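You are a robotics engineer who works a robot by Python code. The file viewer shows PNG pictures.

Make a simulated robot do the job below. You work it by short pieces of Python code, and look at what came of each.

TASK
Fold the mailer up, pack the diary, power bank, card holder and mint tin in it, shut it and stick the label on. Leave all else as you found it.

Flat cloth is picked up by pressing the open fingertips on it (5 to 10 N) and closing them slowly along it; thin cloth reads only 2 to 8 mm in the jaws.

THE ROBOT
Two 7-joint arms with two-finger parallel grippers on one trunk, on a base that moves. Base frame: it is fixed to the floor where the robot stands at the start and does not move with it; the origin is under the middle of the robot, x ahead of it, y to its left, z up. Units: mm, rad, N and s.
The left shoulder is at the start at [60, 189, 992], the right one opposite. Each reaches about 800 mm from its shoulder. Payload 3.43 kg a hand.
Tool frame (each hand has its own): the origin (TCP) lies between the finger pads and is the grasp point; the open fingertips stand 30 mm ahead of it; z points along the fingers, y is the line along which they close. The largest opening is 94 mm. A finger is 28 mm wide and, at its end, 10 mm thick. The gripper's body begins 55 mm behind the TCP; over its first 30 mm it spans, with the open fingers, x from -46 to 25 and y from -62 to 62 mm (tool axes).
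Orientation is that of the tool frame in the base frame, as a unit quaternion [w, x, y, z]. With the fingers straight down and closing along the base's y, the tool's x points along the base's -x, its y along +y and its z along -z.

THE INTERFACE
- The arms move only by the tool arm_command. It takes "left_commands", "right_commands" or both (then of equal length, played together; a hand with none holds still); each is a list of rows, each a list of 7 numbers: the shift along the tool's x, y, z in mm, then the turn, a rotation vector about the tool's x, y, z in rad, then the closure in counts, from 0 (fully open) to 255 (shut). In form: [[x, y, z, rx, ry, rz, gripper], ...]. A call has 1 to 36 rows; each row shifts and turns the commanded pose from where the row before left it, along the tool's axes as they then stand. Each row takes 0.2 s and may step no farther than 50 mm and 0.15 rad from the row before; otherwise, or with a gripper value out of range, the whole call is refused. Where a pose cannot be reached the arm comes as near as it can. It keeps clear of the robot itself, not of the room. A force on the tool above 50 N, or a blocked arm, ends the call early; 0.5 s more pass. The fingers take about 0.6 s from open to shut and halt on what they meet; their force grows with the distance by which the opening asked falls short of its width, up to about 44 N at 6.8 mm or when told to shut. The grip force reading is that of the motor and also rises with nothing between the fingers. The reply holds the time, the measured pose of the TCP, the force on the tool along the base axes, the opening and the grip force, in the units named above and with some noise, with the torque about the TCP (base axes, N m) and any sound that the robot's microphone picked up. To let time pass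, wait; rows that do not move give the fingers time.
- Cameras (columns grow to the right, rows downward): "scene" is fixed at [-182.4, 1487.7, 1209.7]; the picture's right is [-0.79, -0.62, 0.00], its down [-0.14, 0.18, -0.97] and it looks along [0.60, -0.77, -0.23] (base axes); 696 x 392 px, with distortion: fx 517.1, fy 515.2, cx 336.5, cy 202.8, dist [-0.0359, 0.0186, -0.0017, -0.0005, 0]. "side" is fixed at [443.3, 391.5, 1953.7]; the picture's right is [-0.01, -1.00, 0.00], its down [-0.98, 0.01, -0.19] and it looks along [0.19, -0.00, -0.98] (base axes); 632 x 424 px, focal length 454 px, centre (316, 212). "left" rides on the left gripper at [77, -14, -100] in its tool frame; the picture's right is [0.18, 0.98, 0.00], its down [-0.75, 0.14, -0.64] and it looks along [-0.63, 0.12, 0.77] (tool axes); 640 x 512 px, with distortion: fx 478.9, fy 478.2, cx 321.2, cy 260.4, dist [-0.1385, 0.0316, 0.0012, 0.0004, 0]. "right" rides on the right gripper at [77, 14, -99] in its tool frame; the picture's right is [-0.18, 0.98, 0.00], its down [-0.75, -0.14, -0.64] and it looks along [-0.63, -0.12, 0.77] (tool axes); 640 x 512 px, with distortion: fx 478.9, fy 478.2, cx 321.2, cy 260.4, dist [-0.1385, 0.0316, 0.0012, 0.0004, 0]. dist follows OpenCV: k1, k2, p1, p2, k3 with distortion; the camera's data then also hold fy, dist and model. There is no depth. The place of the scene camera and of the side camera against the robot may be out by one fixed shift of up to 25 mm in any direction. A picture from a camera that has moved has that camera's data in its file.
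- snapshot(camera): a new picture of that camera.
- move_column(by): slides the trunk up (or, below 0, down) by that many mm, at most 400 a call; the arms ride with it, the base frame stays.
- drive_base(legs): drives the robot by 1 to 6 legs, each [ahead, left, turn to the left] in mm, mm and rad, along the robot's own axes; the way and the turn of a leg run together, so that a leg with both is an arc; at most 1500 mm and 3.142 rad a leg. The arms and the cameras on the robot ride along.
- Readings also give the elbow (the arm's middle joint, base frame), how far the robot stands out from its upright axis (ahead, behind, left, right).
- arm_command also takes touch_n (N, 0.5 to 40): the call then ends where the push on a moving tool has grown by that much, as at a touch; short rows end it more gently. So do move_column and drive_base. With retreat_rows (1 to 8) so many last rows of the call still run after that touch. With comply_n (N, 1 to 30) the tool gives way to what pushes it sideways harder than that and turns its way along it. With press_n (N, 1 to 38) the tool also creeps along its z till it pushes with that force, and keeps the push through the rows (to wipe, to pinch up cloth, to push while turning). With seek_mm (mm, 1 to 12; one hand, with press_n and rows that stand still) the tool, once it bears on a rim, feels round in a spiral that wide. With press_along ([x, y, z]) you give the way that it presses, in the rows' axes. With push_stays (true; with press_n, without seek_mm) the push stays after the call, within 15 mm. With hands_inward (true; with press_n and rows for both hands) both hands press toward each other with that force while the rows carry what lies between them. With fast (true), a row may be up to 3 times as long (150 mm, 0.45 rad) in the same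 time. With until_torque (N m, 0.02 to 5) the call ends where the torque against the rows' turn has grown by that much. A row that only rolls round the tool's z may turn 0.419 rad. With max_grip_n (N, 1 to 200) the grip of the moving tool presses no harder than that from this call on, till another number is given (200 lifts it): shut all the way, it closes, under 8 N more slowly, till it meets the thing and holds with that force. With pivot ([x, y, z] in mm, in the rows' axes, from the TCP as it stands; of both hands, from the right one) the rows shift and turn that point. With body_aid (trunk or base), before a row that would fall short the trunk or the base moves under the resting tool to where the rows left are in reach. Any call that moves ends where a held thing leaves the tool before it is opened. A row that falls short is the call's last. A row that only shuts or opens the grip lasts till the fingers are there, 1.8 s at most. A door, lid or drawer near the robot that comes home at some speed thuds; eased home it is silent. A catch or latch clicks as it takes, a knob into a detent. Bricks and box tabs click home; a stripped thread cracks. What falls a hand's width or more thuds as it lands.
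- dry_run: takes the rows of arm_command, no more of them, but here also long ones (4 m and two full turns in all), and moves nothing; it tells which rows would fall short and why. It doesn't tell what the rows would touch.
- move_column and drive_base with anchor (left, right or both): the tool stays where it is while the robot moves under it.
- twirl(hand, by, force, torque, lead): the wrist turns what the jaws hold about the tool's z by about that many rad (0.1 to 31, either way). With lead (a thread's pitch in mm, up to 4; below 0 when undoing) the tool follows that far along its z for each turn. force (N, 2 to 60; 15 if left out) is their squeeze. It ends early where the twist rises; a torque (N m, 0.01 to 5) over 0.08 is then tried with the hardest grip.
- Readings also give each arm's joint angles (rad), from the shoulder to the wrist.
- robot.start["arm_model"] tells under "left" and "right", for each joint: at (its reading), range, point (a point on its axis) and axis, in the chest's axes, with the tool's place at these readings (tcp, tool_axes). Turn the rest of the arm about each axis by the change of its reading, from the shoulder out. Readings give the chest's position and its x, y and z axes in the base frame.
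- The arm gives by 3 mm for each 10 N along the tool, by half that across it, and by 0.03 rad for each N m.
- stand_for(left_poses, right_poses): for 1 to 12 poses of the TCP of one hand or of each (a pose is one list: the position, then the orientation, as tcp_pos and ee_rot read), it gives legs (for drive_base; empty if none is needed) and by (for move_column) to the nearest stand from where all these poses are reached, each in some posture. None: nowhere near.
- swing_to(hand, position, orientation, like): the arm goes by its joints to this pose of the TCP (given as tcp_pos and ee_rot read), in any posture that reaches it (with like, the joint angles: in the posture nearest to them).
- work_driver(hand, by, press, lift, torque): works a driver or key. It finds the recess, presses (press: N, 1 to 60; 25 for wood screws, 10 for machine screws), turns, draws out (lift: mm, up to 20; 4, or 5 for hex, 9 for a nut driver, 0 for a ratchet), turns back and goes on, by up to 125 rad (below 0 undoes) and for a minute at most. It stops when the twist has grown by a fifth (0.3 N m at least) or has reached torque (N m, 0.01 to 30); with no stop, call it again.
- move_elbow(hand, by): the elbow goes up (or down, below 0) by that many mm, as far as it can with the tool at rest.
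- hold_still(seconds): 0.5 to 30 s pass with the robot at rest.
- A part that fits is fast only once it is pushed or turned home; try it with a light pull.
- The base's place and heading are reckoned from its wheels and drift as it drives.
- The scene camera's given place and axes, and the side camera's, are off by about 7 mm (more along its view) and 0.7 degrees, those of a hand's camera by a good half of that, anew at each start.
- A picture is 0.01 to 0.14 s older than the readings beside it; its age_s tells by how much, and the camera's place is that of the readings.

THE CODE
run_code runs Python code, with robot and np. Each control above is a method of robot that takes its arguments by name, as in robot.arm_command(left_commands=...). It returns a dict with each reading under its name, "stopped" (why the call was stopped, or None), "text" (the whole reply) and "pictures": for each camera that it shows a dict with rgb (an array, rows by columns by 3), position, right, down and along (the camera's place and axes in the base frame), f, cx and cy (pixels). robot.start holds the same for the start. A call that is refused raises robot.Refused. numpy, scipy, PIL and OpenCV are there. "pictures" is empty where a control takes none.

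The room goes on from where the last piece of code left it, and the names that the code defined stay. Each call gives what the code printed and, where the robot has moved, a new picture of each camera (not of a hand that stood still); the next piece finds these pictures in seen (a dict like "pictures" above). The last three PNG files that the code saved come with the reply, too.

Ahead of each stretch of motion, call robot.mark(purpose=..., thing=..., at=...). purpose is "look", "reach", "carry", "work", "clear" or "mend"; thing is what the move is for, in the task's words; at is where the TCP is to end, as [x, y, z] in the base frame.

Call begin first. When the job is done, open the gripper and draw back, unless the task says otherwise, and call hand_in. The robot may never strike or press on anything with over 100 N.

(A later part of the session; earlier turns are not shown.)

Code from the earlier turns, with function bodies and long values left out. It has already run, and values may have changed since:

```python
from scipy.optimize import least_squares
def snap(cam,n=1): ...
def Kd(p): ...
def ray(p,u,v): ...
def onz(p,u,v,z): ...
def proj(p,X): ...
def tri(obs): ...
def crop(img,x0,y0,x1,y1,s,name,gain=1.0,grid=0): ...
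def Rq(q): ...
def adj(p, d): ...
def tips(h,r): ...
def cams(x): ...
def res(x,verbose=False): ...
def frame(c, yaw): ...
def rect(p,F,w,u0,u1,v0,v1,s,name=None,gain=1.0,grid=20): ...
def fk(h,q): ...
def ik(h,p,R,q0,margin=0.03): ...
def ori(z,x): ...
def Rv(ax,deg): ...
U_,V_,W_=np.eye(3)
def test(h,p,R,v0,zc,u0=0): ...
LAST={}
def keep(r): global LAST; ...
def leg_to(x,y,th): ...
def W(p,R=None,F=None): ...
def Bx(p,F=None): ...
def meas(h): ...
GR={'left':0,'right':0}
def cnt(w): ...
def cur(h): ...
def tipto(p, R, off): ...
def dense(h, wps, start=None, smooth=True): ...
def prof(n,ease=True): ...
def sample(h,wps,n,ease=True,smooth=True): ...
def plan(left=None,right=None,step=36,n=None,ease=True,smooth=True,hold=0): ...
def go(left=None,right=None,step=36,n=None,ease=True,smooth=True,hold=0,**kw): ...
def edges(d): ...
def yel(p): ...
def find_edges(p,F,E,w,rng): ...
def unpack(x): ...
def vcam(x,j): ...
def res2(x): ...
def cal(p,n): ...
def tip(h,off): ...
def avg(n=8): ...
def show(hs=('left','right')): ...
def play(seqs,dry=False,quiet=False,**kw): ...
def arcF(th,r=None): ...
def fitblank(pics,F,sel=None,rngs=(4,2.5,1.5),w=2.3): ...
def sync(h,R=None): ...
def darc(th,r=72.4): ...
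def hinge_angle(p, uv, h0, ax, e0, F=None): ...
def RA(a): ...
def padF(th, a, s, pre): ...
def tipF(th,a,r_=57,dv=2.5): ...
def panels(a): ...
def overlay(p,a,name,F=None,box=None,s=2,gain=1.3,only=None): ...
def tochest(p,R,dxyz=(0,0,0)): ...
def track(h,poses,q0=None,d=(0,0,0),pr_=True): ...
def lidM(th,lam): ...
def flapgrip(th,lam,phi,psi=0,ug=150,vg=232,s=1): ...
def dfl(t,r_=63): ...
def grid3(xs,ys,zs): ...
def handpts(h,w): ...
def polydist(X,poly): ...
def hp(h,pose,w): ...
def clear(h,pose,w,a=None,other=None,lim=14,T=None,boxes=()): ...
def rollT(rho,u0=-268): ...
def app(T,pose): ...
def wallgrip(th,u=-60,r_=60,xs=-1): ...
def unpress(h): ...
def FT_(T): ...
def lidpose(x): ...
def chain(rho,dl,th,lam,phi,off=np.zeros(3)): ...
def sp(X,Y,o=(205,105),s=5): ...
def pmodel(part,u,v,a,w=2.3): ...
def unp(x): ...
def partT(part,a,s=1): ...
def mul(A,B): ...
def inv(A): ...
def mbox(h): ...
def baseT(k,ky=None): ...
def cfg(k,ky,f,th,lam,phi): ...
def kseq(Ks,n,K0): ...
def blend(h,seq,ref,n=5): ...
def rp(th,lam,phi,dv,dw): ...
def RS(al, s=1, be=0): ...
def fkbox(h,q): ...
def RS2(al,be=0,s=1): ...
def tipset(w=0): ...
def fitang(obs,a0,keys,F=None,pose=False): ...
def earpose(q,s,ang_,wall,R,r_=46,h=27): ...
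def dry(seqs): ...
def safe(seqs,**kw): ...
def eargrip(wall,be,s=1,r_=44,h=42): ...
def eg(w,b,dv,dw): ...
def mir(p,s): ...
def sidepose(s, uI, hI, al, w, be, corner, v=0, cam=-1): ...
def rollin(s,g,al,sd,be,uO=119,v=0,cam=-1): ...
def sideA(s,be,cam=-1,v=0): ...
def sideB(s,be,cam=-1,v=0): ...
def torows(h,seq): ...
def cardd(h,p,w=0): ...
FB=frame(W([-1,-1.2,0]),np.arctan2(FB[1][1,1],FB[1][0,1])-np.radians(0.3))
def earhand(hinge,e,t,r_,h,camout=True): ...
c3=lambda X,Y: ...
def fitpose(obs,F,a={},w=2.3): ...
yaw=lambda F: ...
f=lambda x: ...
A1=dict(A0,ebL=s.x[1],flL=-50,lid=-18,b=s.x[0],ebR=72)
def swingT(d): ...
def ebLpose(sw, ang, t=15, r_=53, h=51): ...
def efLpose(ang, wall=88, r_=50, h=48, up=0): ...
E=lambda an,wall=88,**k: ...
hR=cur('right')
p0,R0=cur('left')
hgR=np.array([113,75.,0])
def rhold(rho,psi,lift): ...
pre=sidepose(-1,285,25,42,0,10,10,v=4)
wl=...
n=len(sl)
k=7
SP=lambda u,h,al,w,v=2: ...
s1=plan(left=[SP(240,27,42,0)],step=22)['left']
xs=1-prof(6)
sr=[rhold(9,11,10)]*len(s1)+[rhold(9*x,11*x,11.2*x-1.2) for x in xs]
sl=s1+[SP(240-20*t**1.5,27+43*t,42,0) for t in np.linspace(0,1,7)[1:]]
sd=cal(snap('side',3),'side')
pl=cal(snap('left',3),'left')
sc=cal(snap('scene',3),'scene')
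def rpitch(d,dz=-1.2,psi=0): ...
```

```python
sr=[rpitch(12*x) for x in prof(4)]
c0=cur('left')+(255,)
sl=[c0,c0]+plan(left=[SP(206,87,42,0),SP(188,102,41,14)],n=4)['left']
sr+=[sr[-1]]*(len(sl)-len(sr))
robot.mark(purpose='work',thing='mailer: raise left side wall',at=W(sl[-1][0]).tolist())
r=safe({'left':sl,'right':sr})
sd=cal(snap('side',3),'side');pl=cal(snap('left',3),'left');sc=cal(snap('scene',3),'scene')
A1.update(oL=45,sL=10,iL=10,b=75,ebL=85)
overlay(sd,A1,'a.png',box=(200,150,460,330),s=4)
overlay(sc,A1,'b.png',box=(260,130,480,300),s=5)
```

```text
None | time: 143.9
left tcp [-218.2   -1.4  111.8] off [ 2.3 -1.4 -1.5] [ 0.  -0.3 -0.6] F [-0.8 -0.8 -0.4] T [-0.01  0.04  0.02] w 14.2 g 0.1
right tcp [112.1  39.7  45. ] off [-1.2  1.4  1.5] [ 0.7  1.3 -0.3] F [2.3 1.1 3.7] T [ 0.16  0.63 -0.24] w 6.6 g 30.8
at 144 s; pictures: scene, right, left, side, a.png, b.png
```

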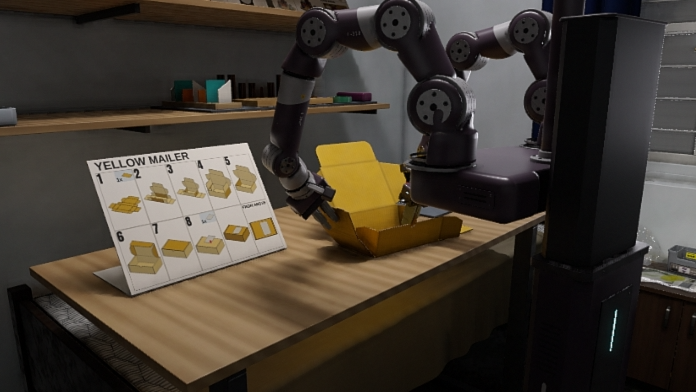

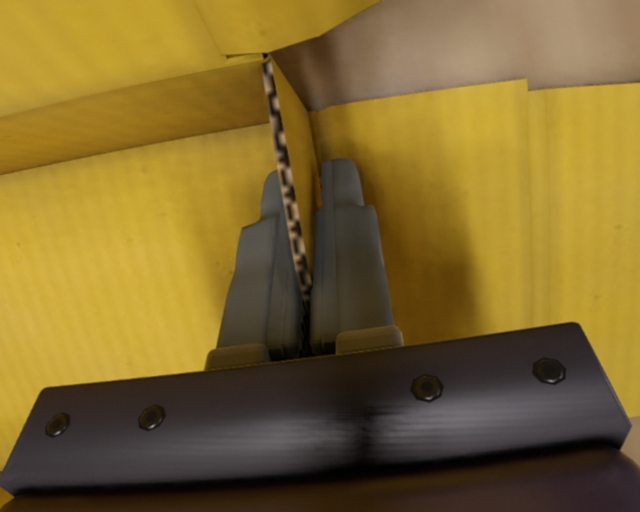

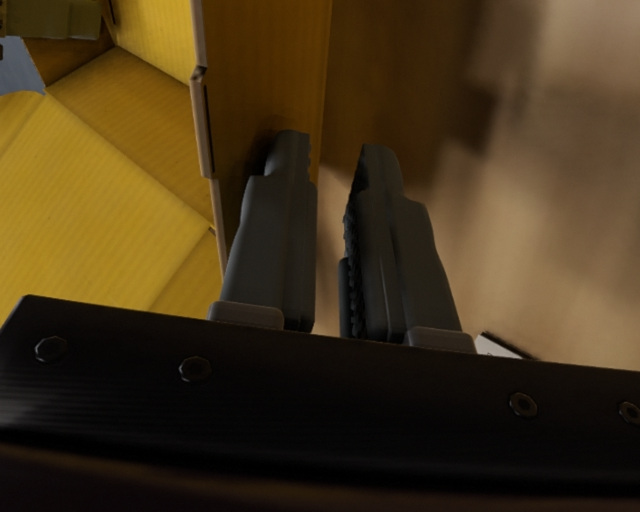

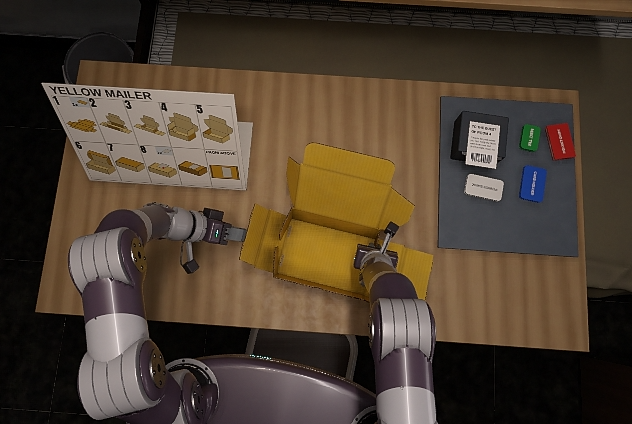

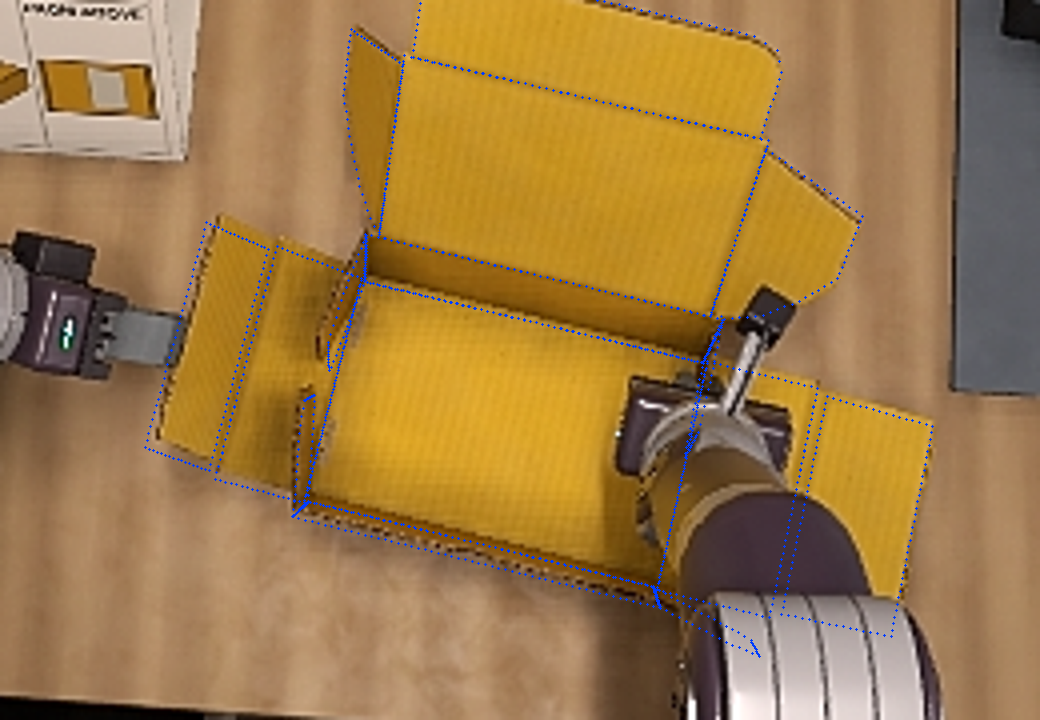

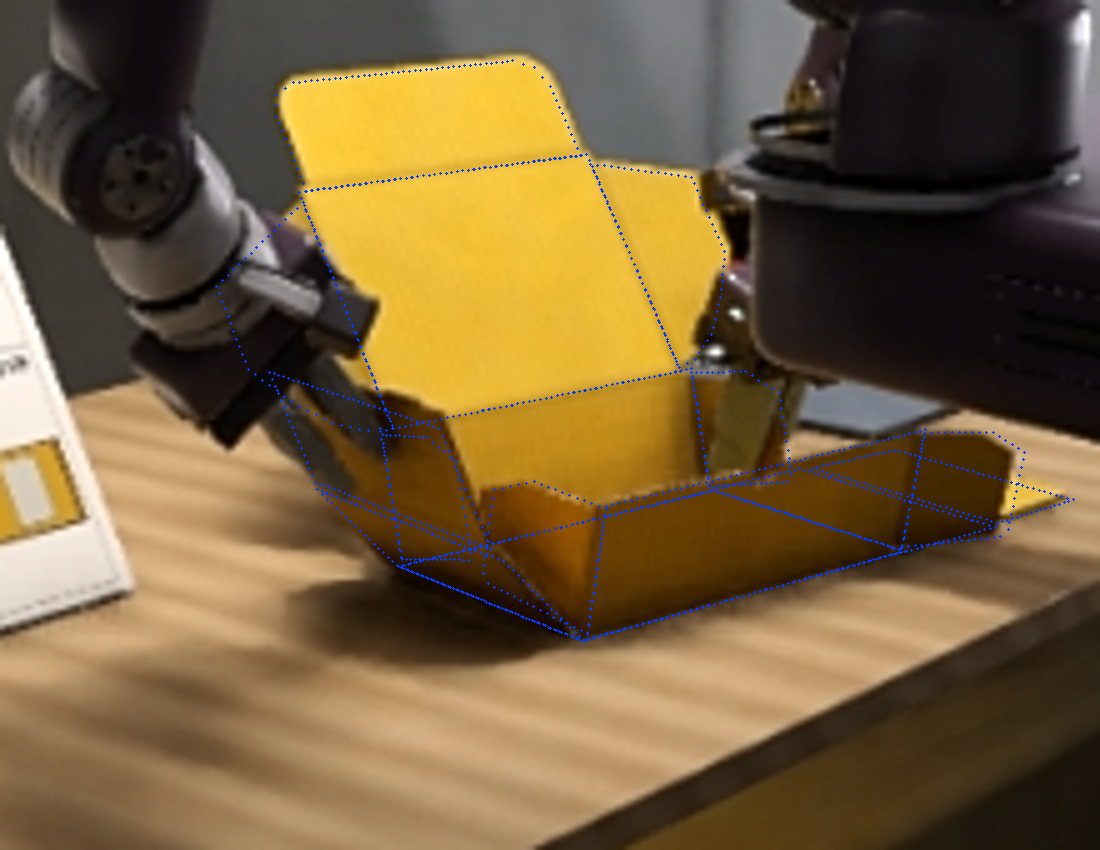

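```python
SP=lambda u,h,al,w,v=6: sidepose(-1,u,h,al,w,10,10,v=v)
sl=plan(left=[SP(150,120,40,44),SP(112,125,38,58),SP(98,123,37,58)],n=8)['left']
gs=[GR['left']]+[g for _,_,g in sl[:-1]];gs[-1]=sl[-1][2]
sl=[(p,R,g) for (p,R,_),g in zip(sl,gs)]
sr=[rpitch(12*x) for x in[1,1,1,.9,.65,.35,.1,0]]
robot.mark(purpose='work',thing='mailer: raise left side wall',at=W(sl[-1][0]).tolist())
r=safe({'left':sl,'right':sr})
sd=cal(snap('side',3),'side');pl=cal(snap('left',3),'left');sc=cal(snap('scene',3),'scene');pr=cal(snap('right',3),'right')
A1.update(oL=86,sL=16,iL=16,b=87,ebL=90,efL=90)
overlay(pl,A1,'a.png',s=2)
overlay(sc,A1,'b.png',box=(260,130,480,300),s=5)
```

```text
None | time: 146.0
left tcp [-146.8    4.8  123. ] off [ 0.4 -1.1 -0.5] [ 0.4 -0.6 -0.5] F [-1.6 -0.1  1.8] T [-0.05 -0.08 -0.07] w 58.1 g 0.1
right tcp [111.5  29.9  36.5] off [-1.8 -0.1  1.5] [0.6 1.1 0. ] F [3.3 0.5 5.3] T [ 0.19  0.66 -0.12] w 6.6 g 31.0
at 146 s; pictures: scene, right, left, side, a.png, b.png
```

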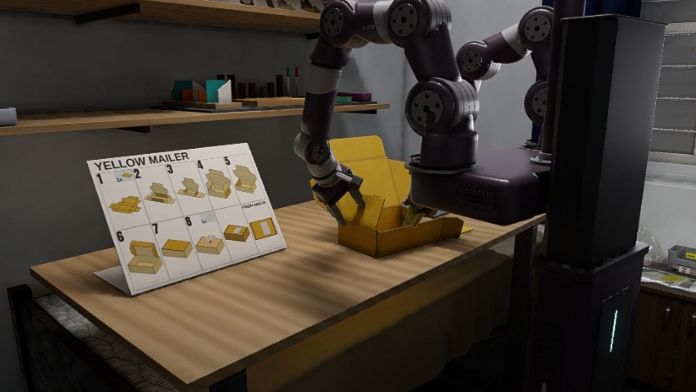

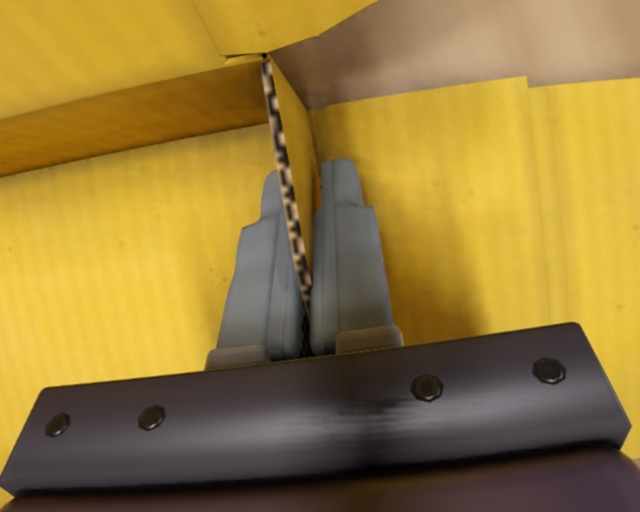

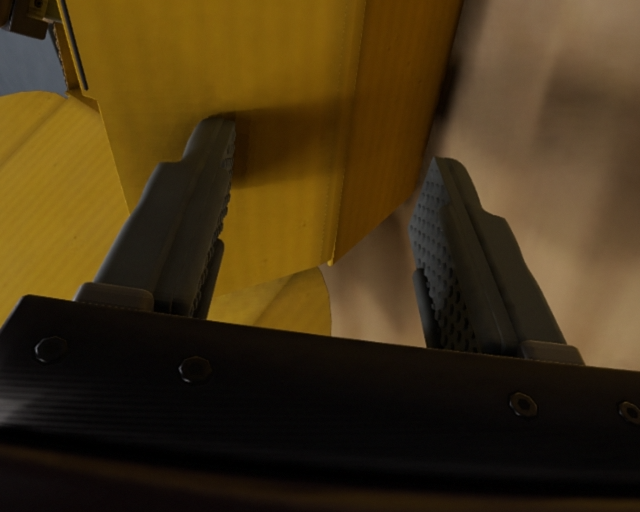

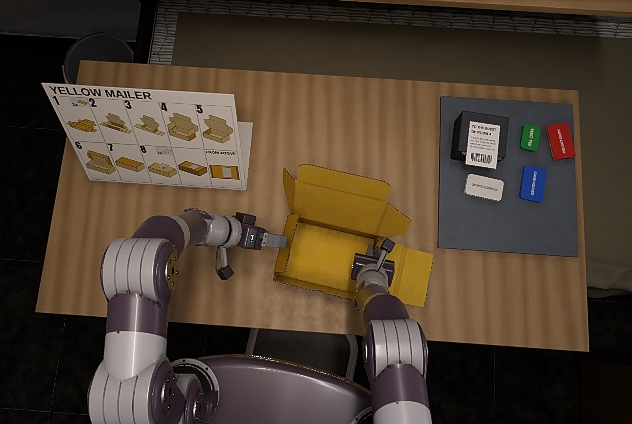

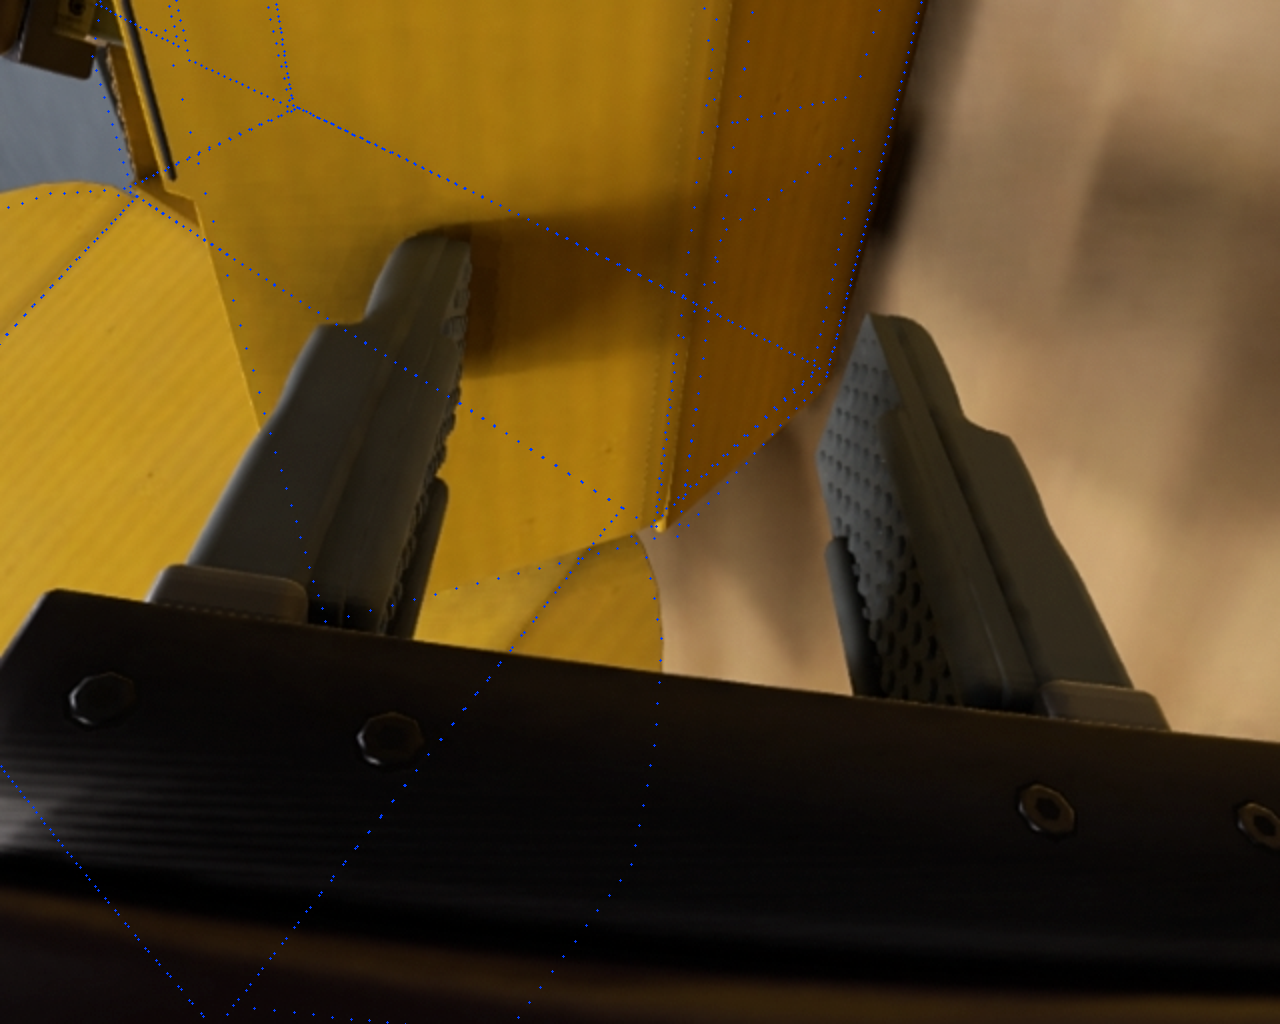

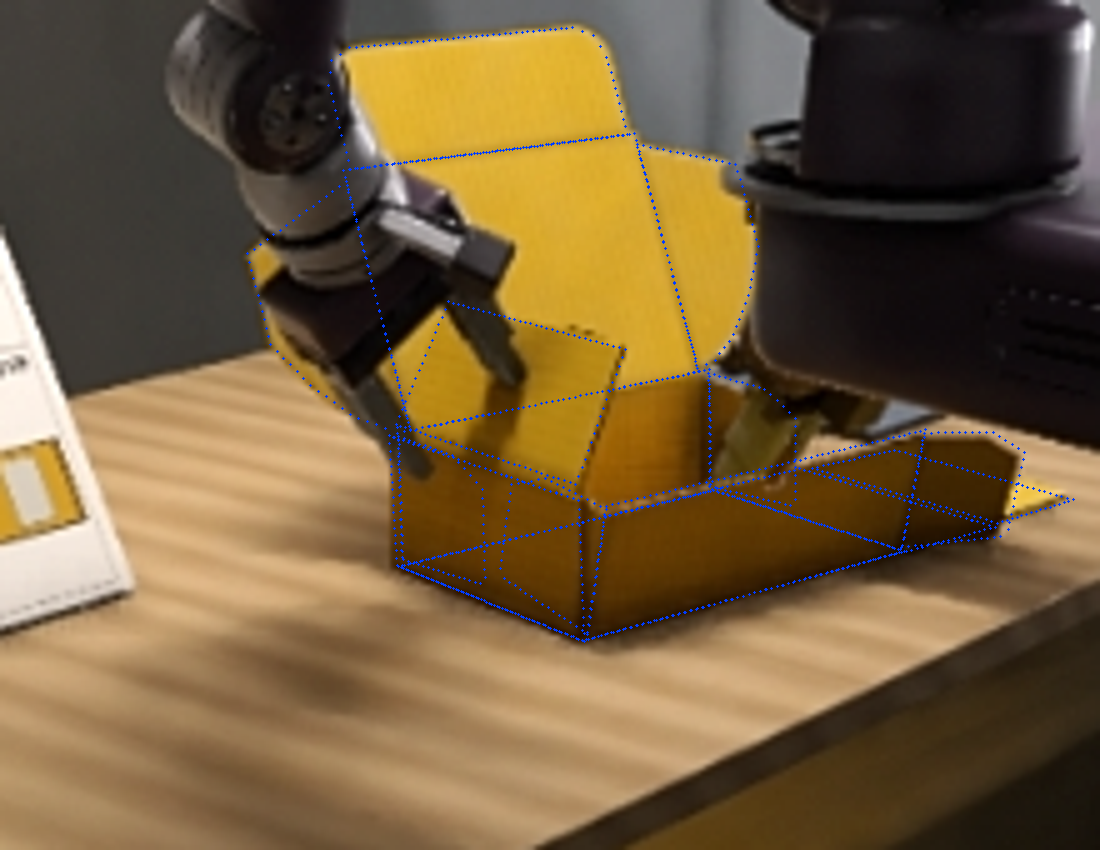

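```python
def lagg(sl,h='left'):
    gs=[GR[h]]+[g for _,_,g in sl[:-1]];gs[-1]=sl[-1][2]
    return [(p,R,g) for (p,R,_),g in zip(sl,gs)]
SB=sideB(-1,10,v=6)
for p in SB: print(p[0].round(1),round(94*(1-p[2]/255),1),[c for c in clear('left',p[:2],94*(1-p[2]/255),dict(A1,oL=0,sL=0,iL=0),('right',cur('right'),7),lim=10) if 'eb' not in c and 'ef' not in c])
sl=lagg(plan(left=SB[:4],n=9)['left'])
robot.mark(purpose='work',thing='mailer: fold left inner wall over the ears',at=W(sl[-1][0]).tolist())
r=safe({'left':sl});show(['right'])
sd=cal(snap('side',3),'side');pl=cal(snap('left',3),'left');sc=cal(snap('scene',3),'scene')
A1.update(oL=90,sL=60,iL=55,f=84)
overlay(pl,A1,'a.png',s=2)
overlay(sc,A1,'b.png',box=(260,130,480,300),s=5)
```

```text
[-129.2    5.6  115.2] 58.0 []
[-114.5    5.   103.8] 57.0 []
[-105.7    3.4   90.1] 57.4 []
[-104.5    2.5   77.1] 51.3 []
[-105.3    1.7   65.6] 42.0 []
[-107.     1.2   56.4] 31.6 []
[-109.2    0.9   48.5] 22.8 []
[-110.2    0.8   42.2] 17.6 ['f+/oL 8']
None | time: 148.5
left tcp [-101.8    0.7   79.8] off [ 2.7 -1.8  2.7] [ 0.2 -0.6 -0.4] F [2.7 0.5 6.5] T [-0.11 -0.32  0.01] w 55.0 g 1.6
right tcp [111.6  29.8  36.5] off [-1.6 -0.2  1.5] [0.7 1.1 0. ] F [0.9 0.3 7.7] T [0.27 0.65 0.  ] w 6.6 g 30.6
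at 149 s; pictures: scene, left, side, a.png, b.png
```

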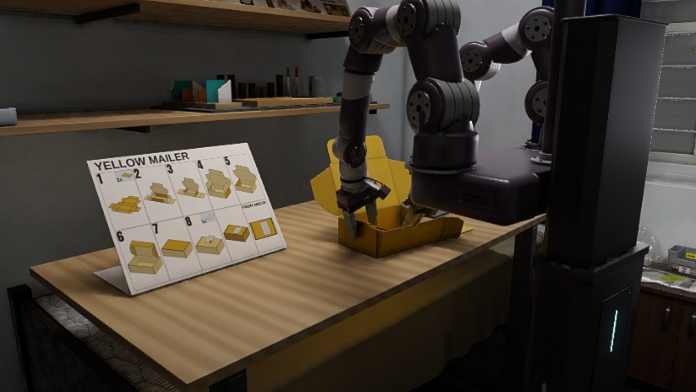

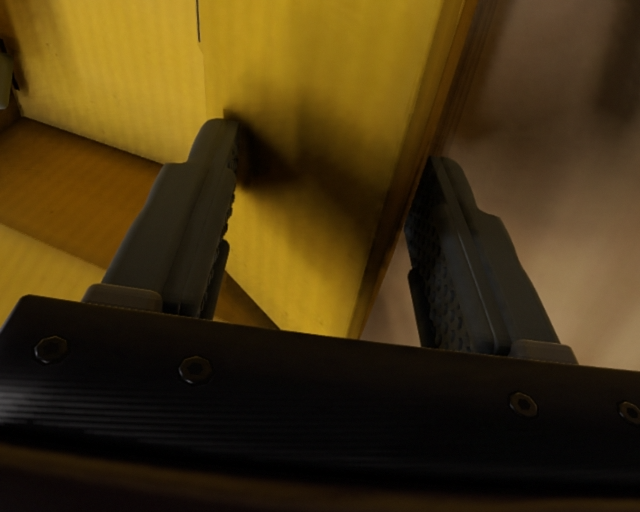

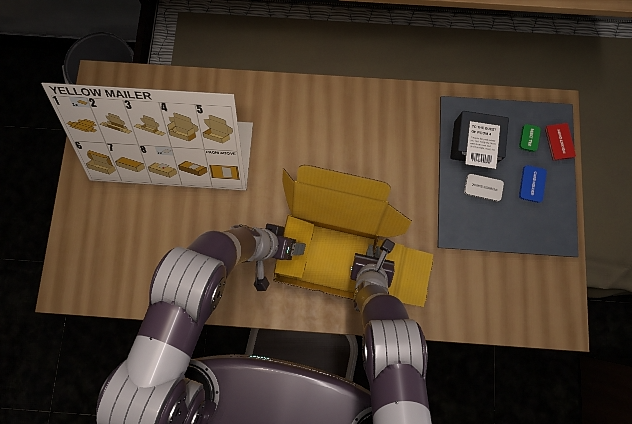

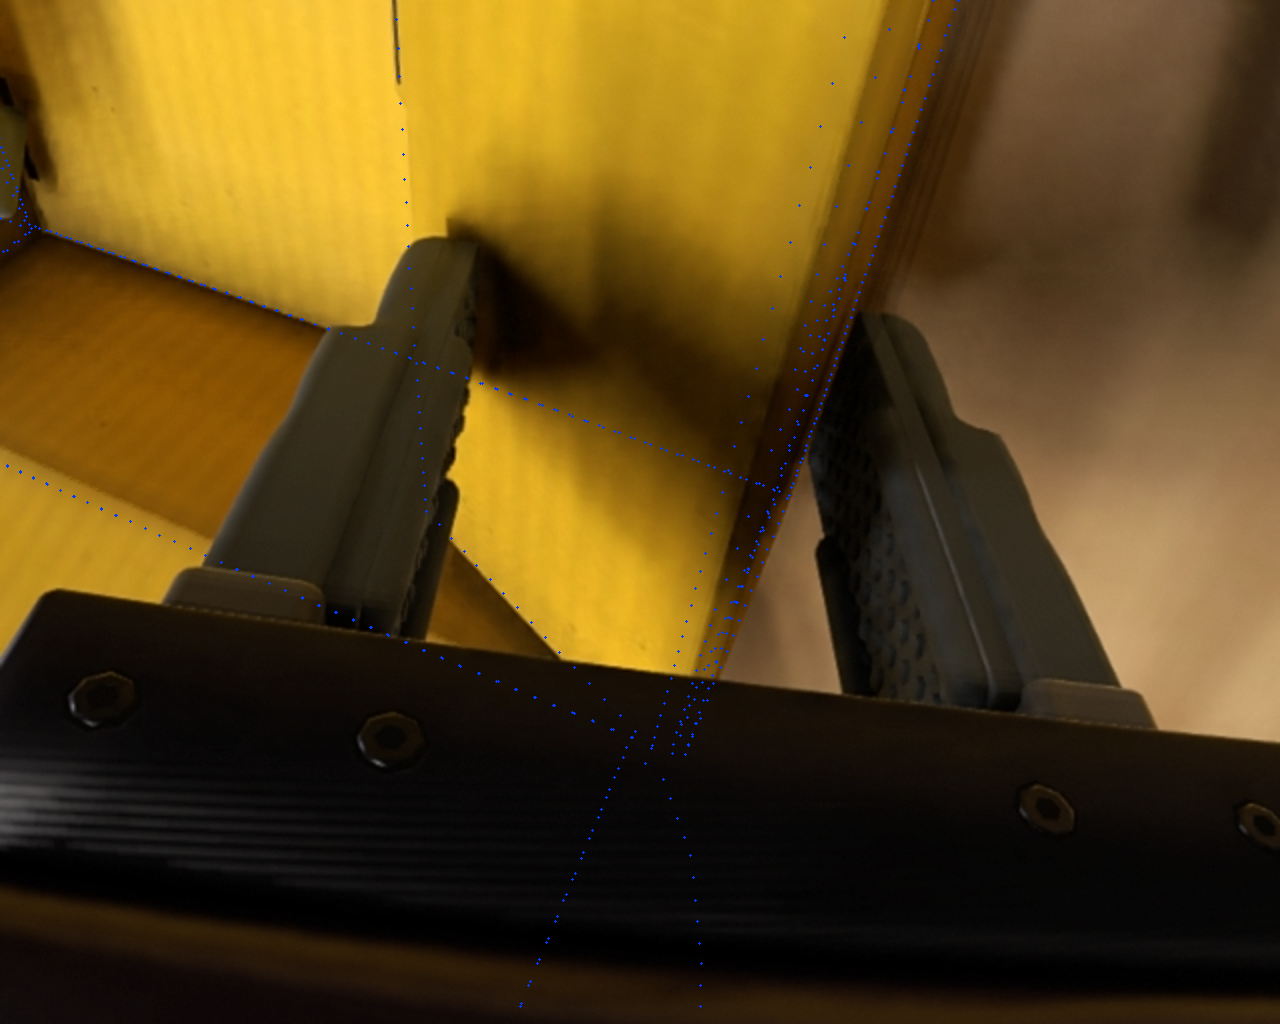

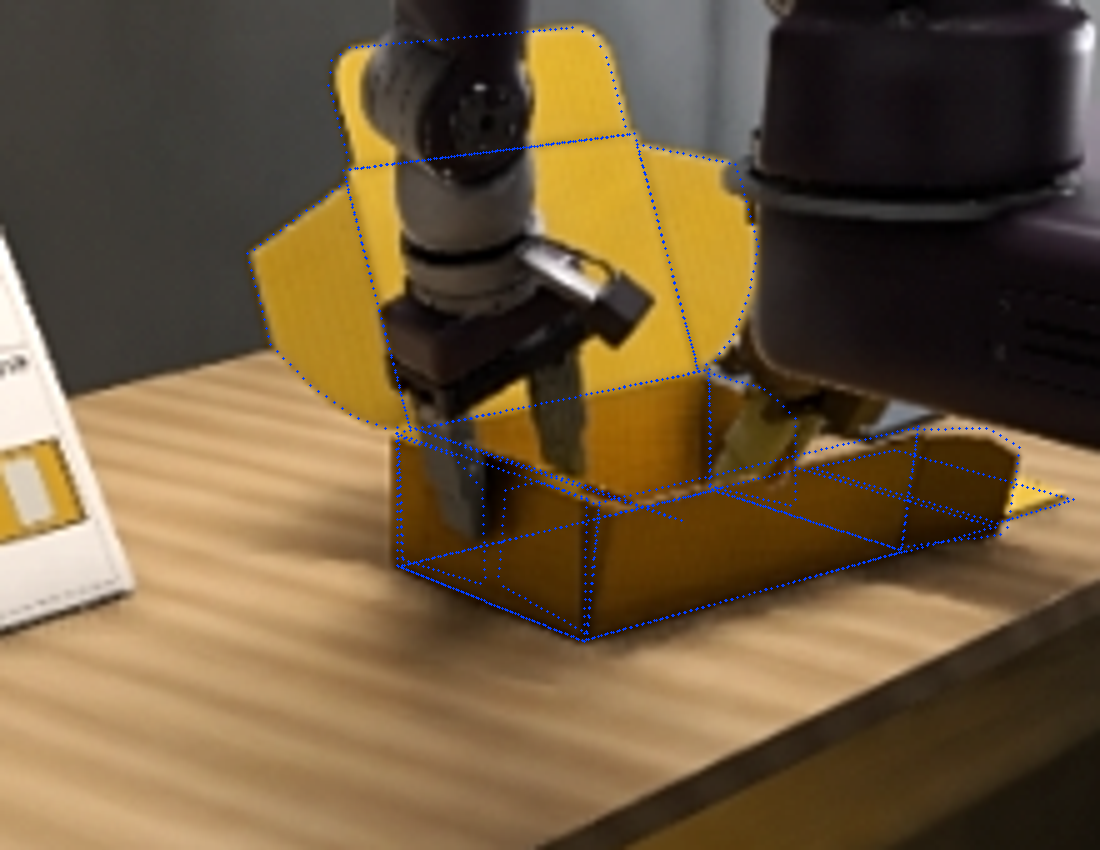

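```python
sd=cal(snap('side',8),'side');sc=cal(snap('scene',8),'scene')
crop(sd['rgb'],255,205,335,300,11,'a.png',1.4)
crop(sc['rgb'],330,200,410,270,13,'b.png',1.8)
overlay(sd,dict(A1,f=79),'c.png',box=(255,205,335,300),s=11)
```

```text
at 149 s; pictures: a.png, b.png, c.png
```

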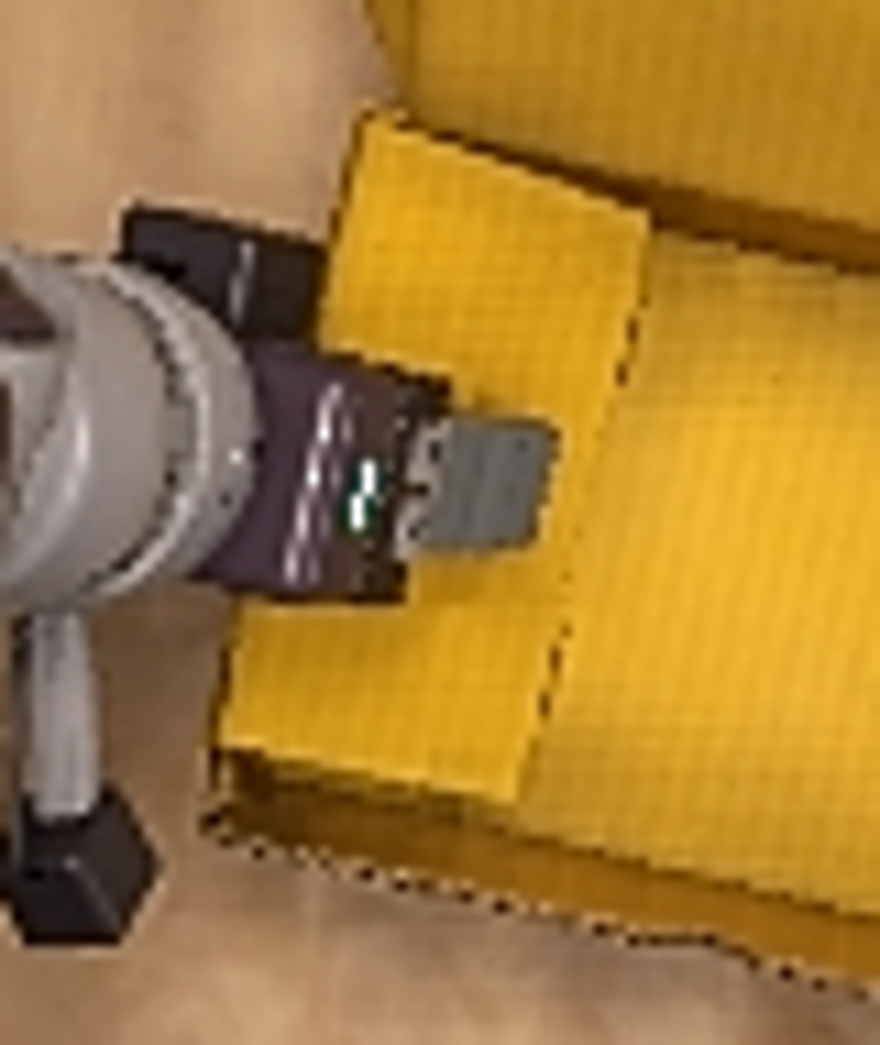

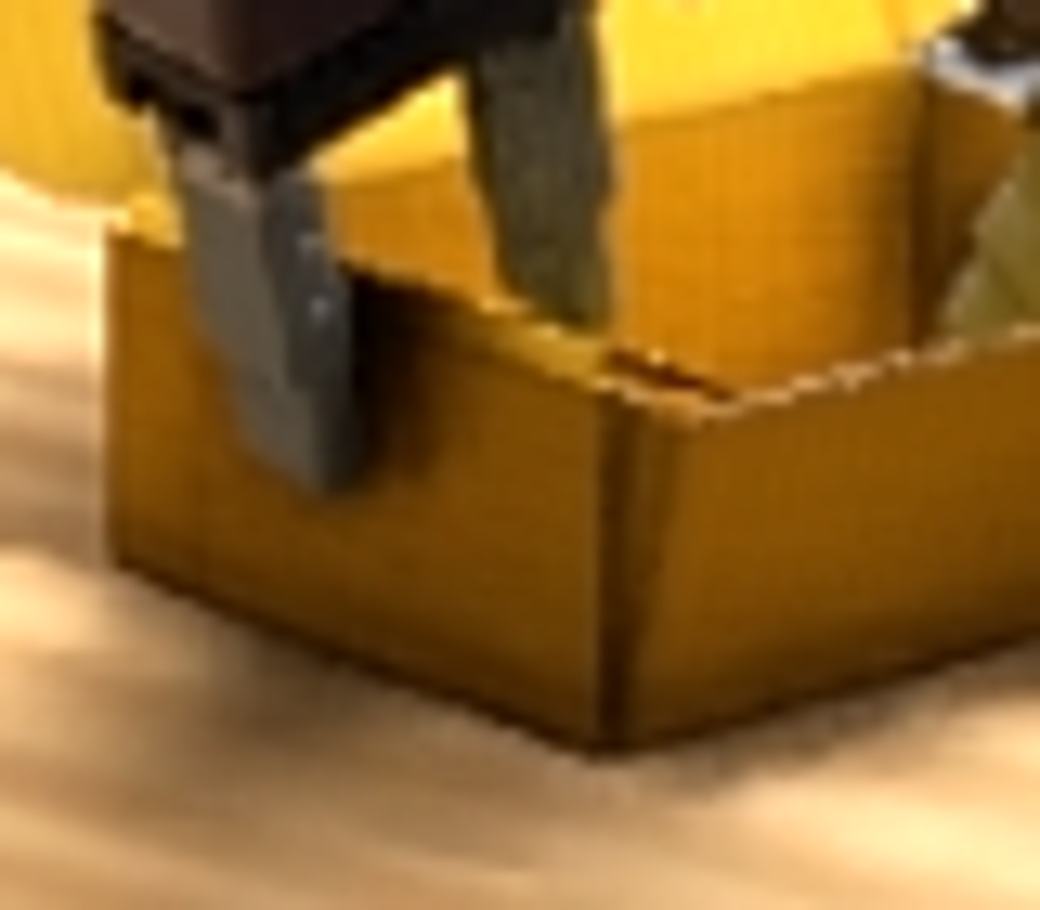

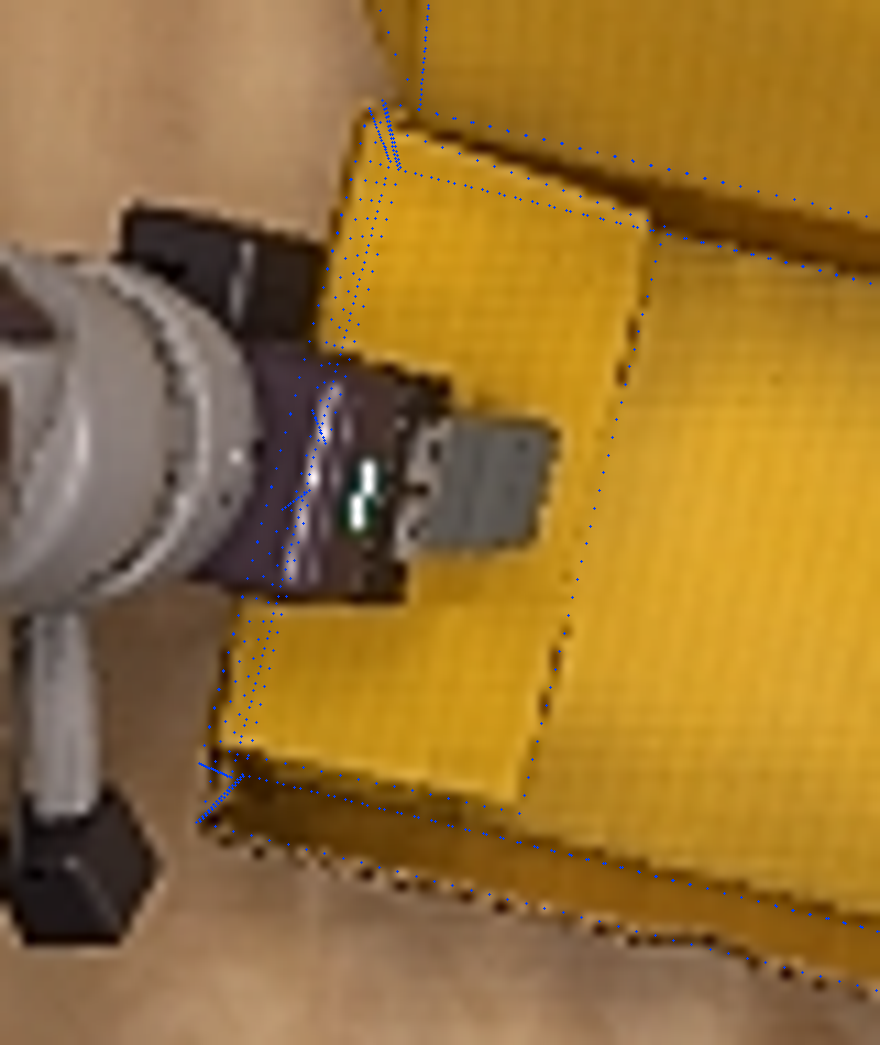

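```python
sl=lagg(plan(left=SB[4:7],n=8)['left'])
robot.mark(purpose='work',thing='mailer: fold left inner wall down',at=W(sl[-1][0]).tolist())
r=safe({'left':sl},touch_n=20);show(['right'])
sd=cal(snap('side',4),'side');pl=cal(snap('left',3),'left');sc=cal(snap('scene',4),'scene')
A1.update(oL=90,sL=84,iL=84,f=82)
overlay(pl,A1,'a.png',s=2)
crop(sc['rgb'],330,200,410,270,13,'b.png',1.8)
```

```text
stopped in row 4 (left hand): the force on the tool changed by as much as was asked; the commanded pose now lies on the row's line, as far along as the tool got | time: 149.9
left tcp [-104.     1.3   77.7] off [0. 0. 0.] [0. 0. 0.] F [-4.4 -0.2  3. ] T [-0.19 -0.15  0.17] w 46.3 g 19.4
right tcp [112.6  30.8  36.4] off [-0.6  0.8  1.4] [ 0.8  1.6 -0.1] F [ 2.3 -0.5  1.3] T [ 0.04  0.36 -0.14] w 6.5 g 30.2
at 150 s; pictures: scene, left, side, a.png, b.png
```

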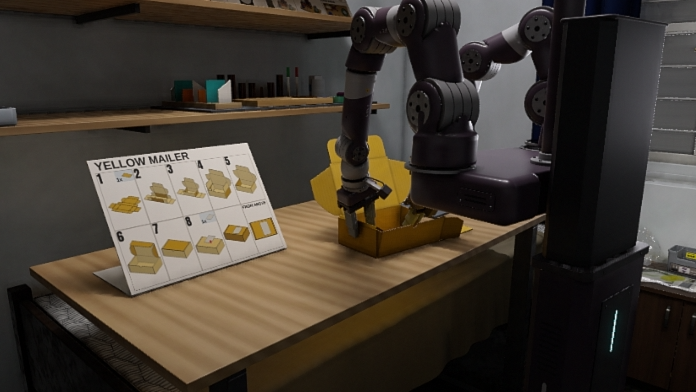

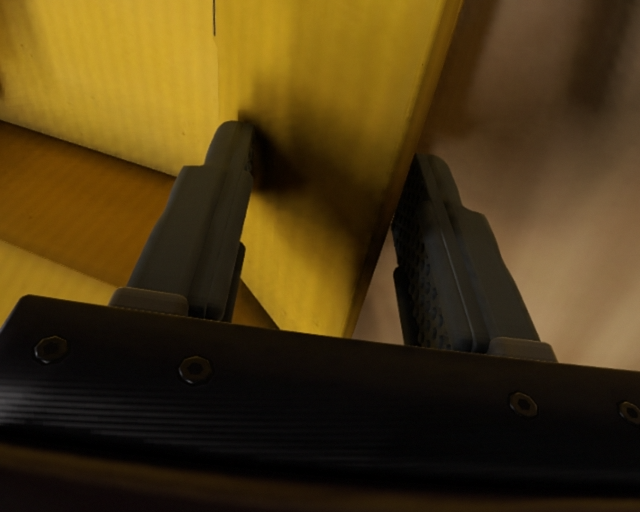

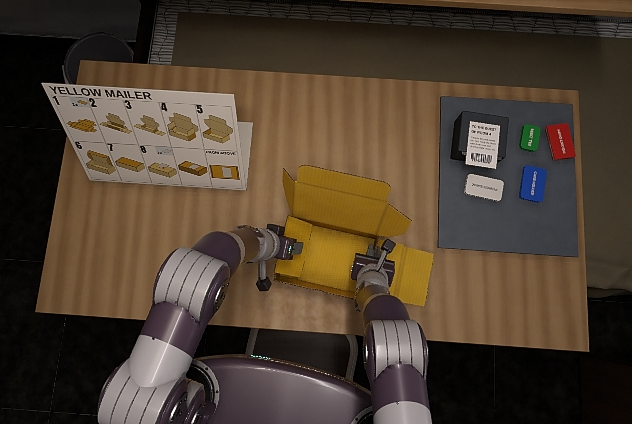

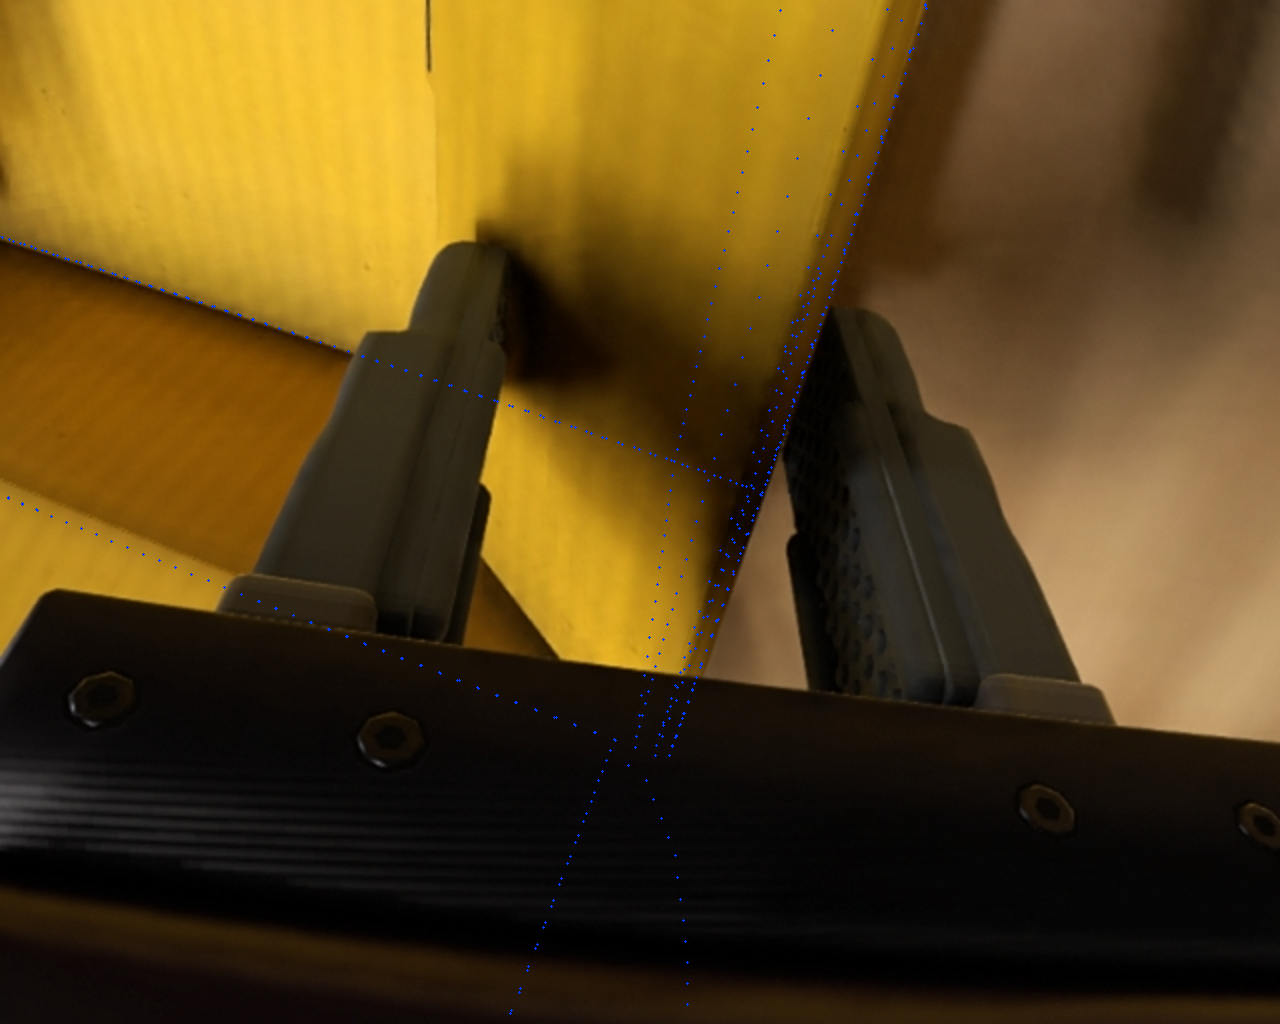

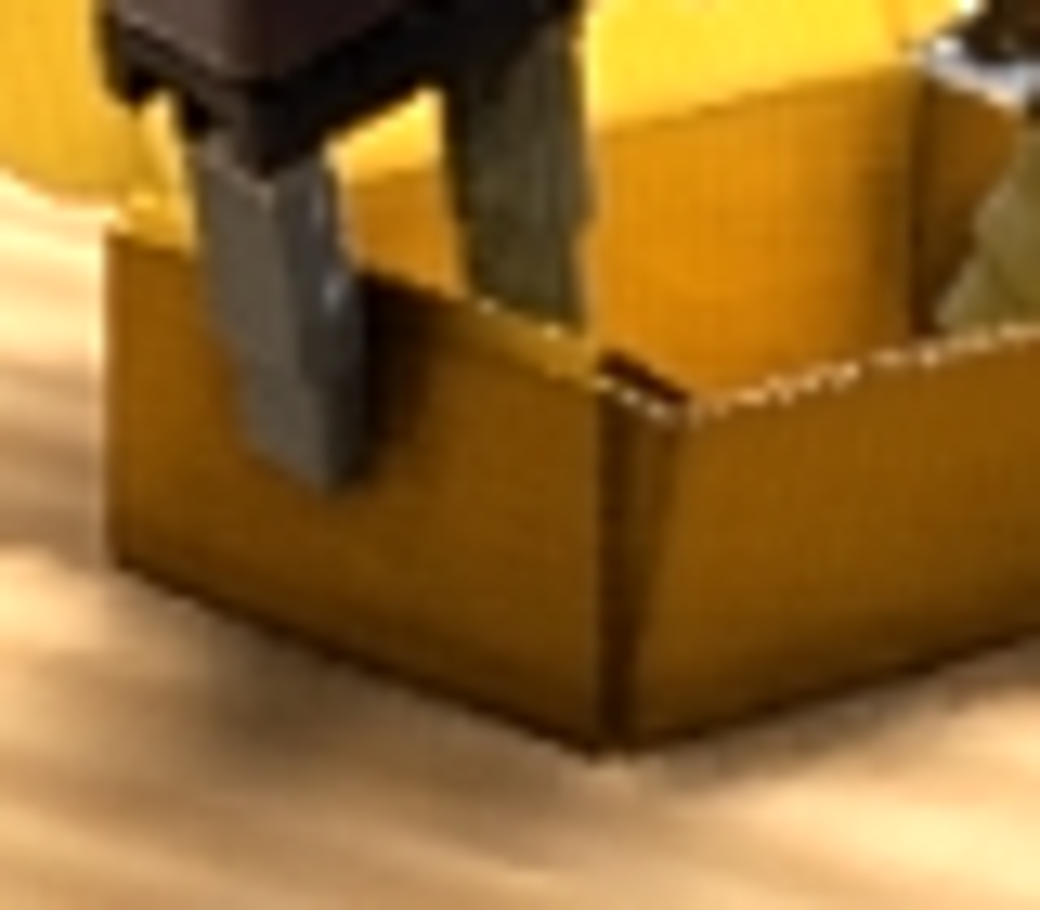

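```python
def linefit(L,a0,keys,F=None,sig=(3,3,1.),prior={}):
    # L: (pic,part,(u0,v0),(u1,v1),w,[pixels])
    F=F or FB;y0=np.arctan2(F[1][1,1],F[1][0,1]);mk=lambda x:frame(W([x[-3],x[-2],0],F=F),y0+np.radians(x[-1]))
    def f(x):
        a=dict(a0,**dict(zip(keys,x)));G=mk(x);r=[]
        for p,part,A,B,w,px in L:
            X0=W(pmodel(part,*A,a,w),F=G)-p['position'];X1=W(pmodel(part,*B,a,w),F=G)-p['position']
            n=np.cross(X0,X1);n/=np.linalg.norm(n)
            for uv in px: d=ray(p,*uv)[1];r.append(p['f']*(n@d)/np.linalg.norm(d))
        return np.r_[r,x[-3:]/np.array(sig),[(a[k]-m)/s_ for k,(m,s_) in prior.items()]]
    s=least_squares(f,np.r_[[a0.get(k,0) for k in keys],0,0,0],loss='soft_l1')
    print({k:round(float(v),1) for k,v in zip(keys,s.x)},s.x[-3:].round(1),s.fun.round(1))
    return dict(a0,**dict(zip(keys,s.x))),mk(s.x)
c2=lambda X,Y:np.array(sp(X,Y,(0,0),2))
L=[(pl,'i',(-266,-60),(-266,60),0,[c2(428,10),c2(430,65),c2(437,150),c2(438,240)]),
(pl,'i',(-196,71),(-266,68.3),0,[c2(484,562),c2(553,655)]),
(pl,'i',(-196,-60),(-196,60),0,[c2(888,0),c2(820,220),c2(745,470),c2(688,668)]),
(pl,'o',(-189,-60),(-189,60),0,[c2(925,0),c2(845,255),c2(750,530),c2(701,672)]),
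(pl,'base',(-100,72.45),(100,72.45),2.3,[c2(0,236),c2(350,353)])]
A2,G=linefit(L,dict(A1,sL=55,iL=70),['oL','sL','iL'],prior={'oL':(90,3)})
for part,u in[('o',-189),('i',-196),('i',-266)]: print(part,u,Bx(W(pmodel(part,u,0,A2,1.15),F=G)).round(1))
w=LAST['left_gripper_width']
for y in(-1,1): print([tip('left',[x,y*w/2,30]).round(1) for x in(-14,14)])
print(np.degrees(np.arctan2(mbox('left')[1][0,2],-mbox('left')[1][2,2])),GR)
overlay(pl,A2,'a.png',s=2,F=G)
```

```text
{'oL': 90.4, 'sL': 7.8, 'iL': 113.8} [0.3 0.8 0.4] [ 2.   1.3 -1.3 -0.9  1.6 -0.6 -0.4  0.7  0.3 -1.8  0.1 -1.1  0.4  0.7
  0.7 -1.   0.1  0.3  0.4  0.1]
o -189 [-115.1    0.    74.1]
i -196 [-114.1    0.    81.1]
i -266 [-54.8   0.4  43.9]
[array([-73.1,  19.1,  58.6]), array([-73. ,  -8.5,  53.8])]
[array([-117.4,   21.3,   45.2]), array([-117.3,   -6.3,   40.3])]
17.319343505140548 {'left': 138, 'right': 255}
at 150 s; pictures: a.png
```

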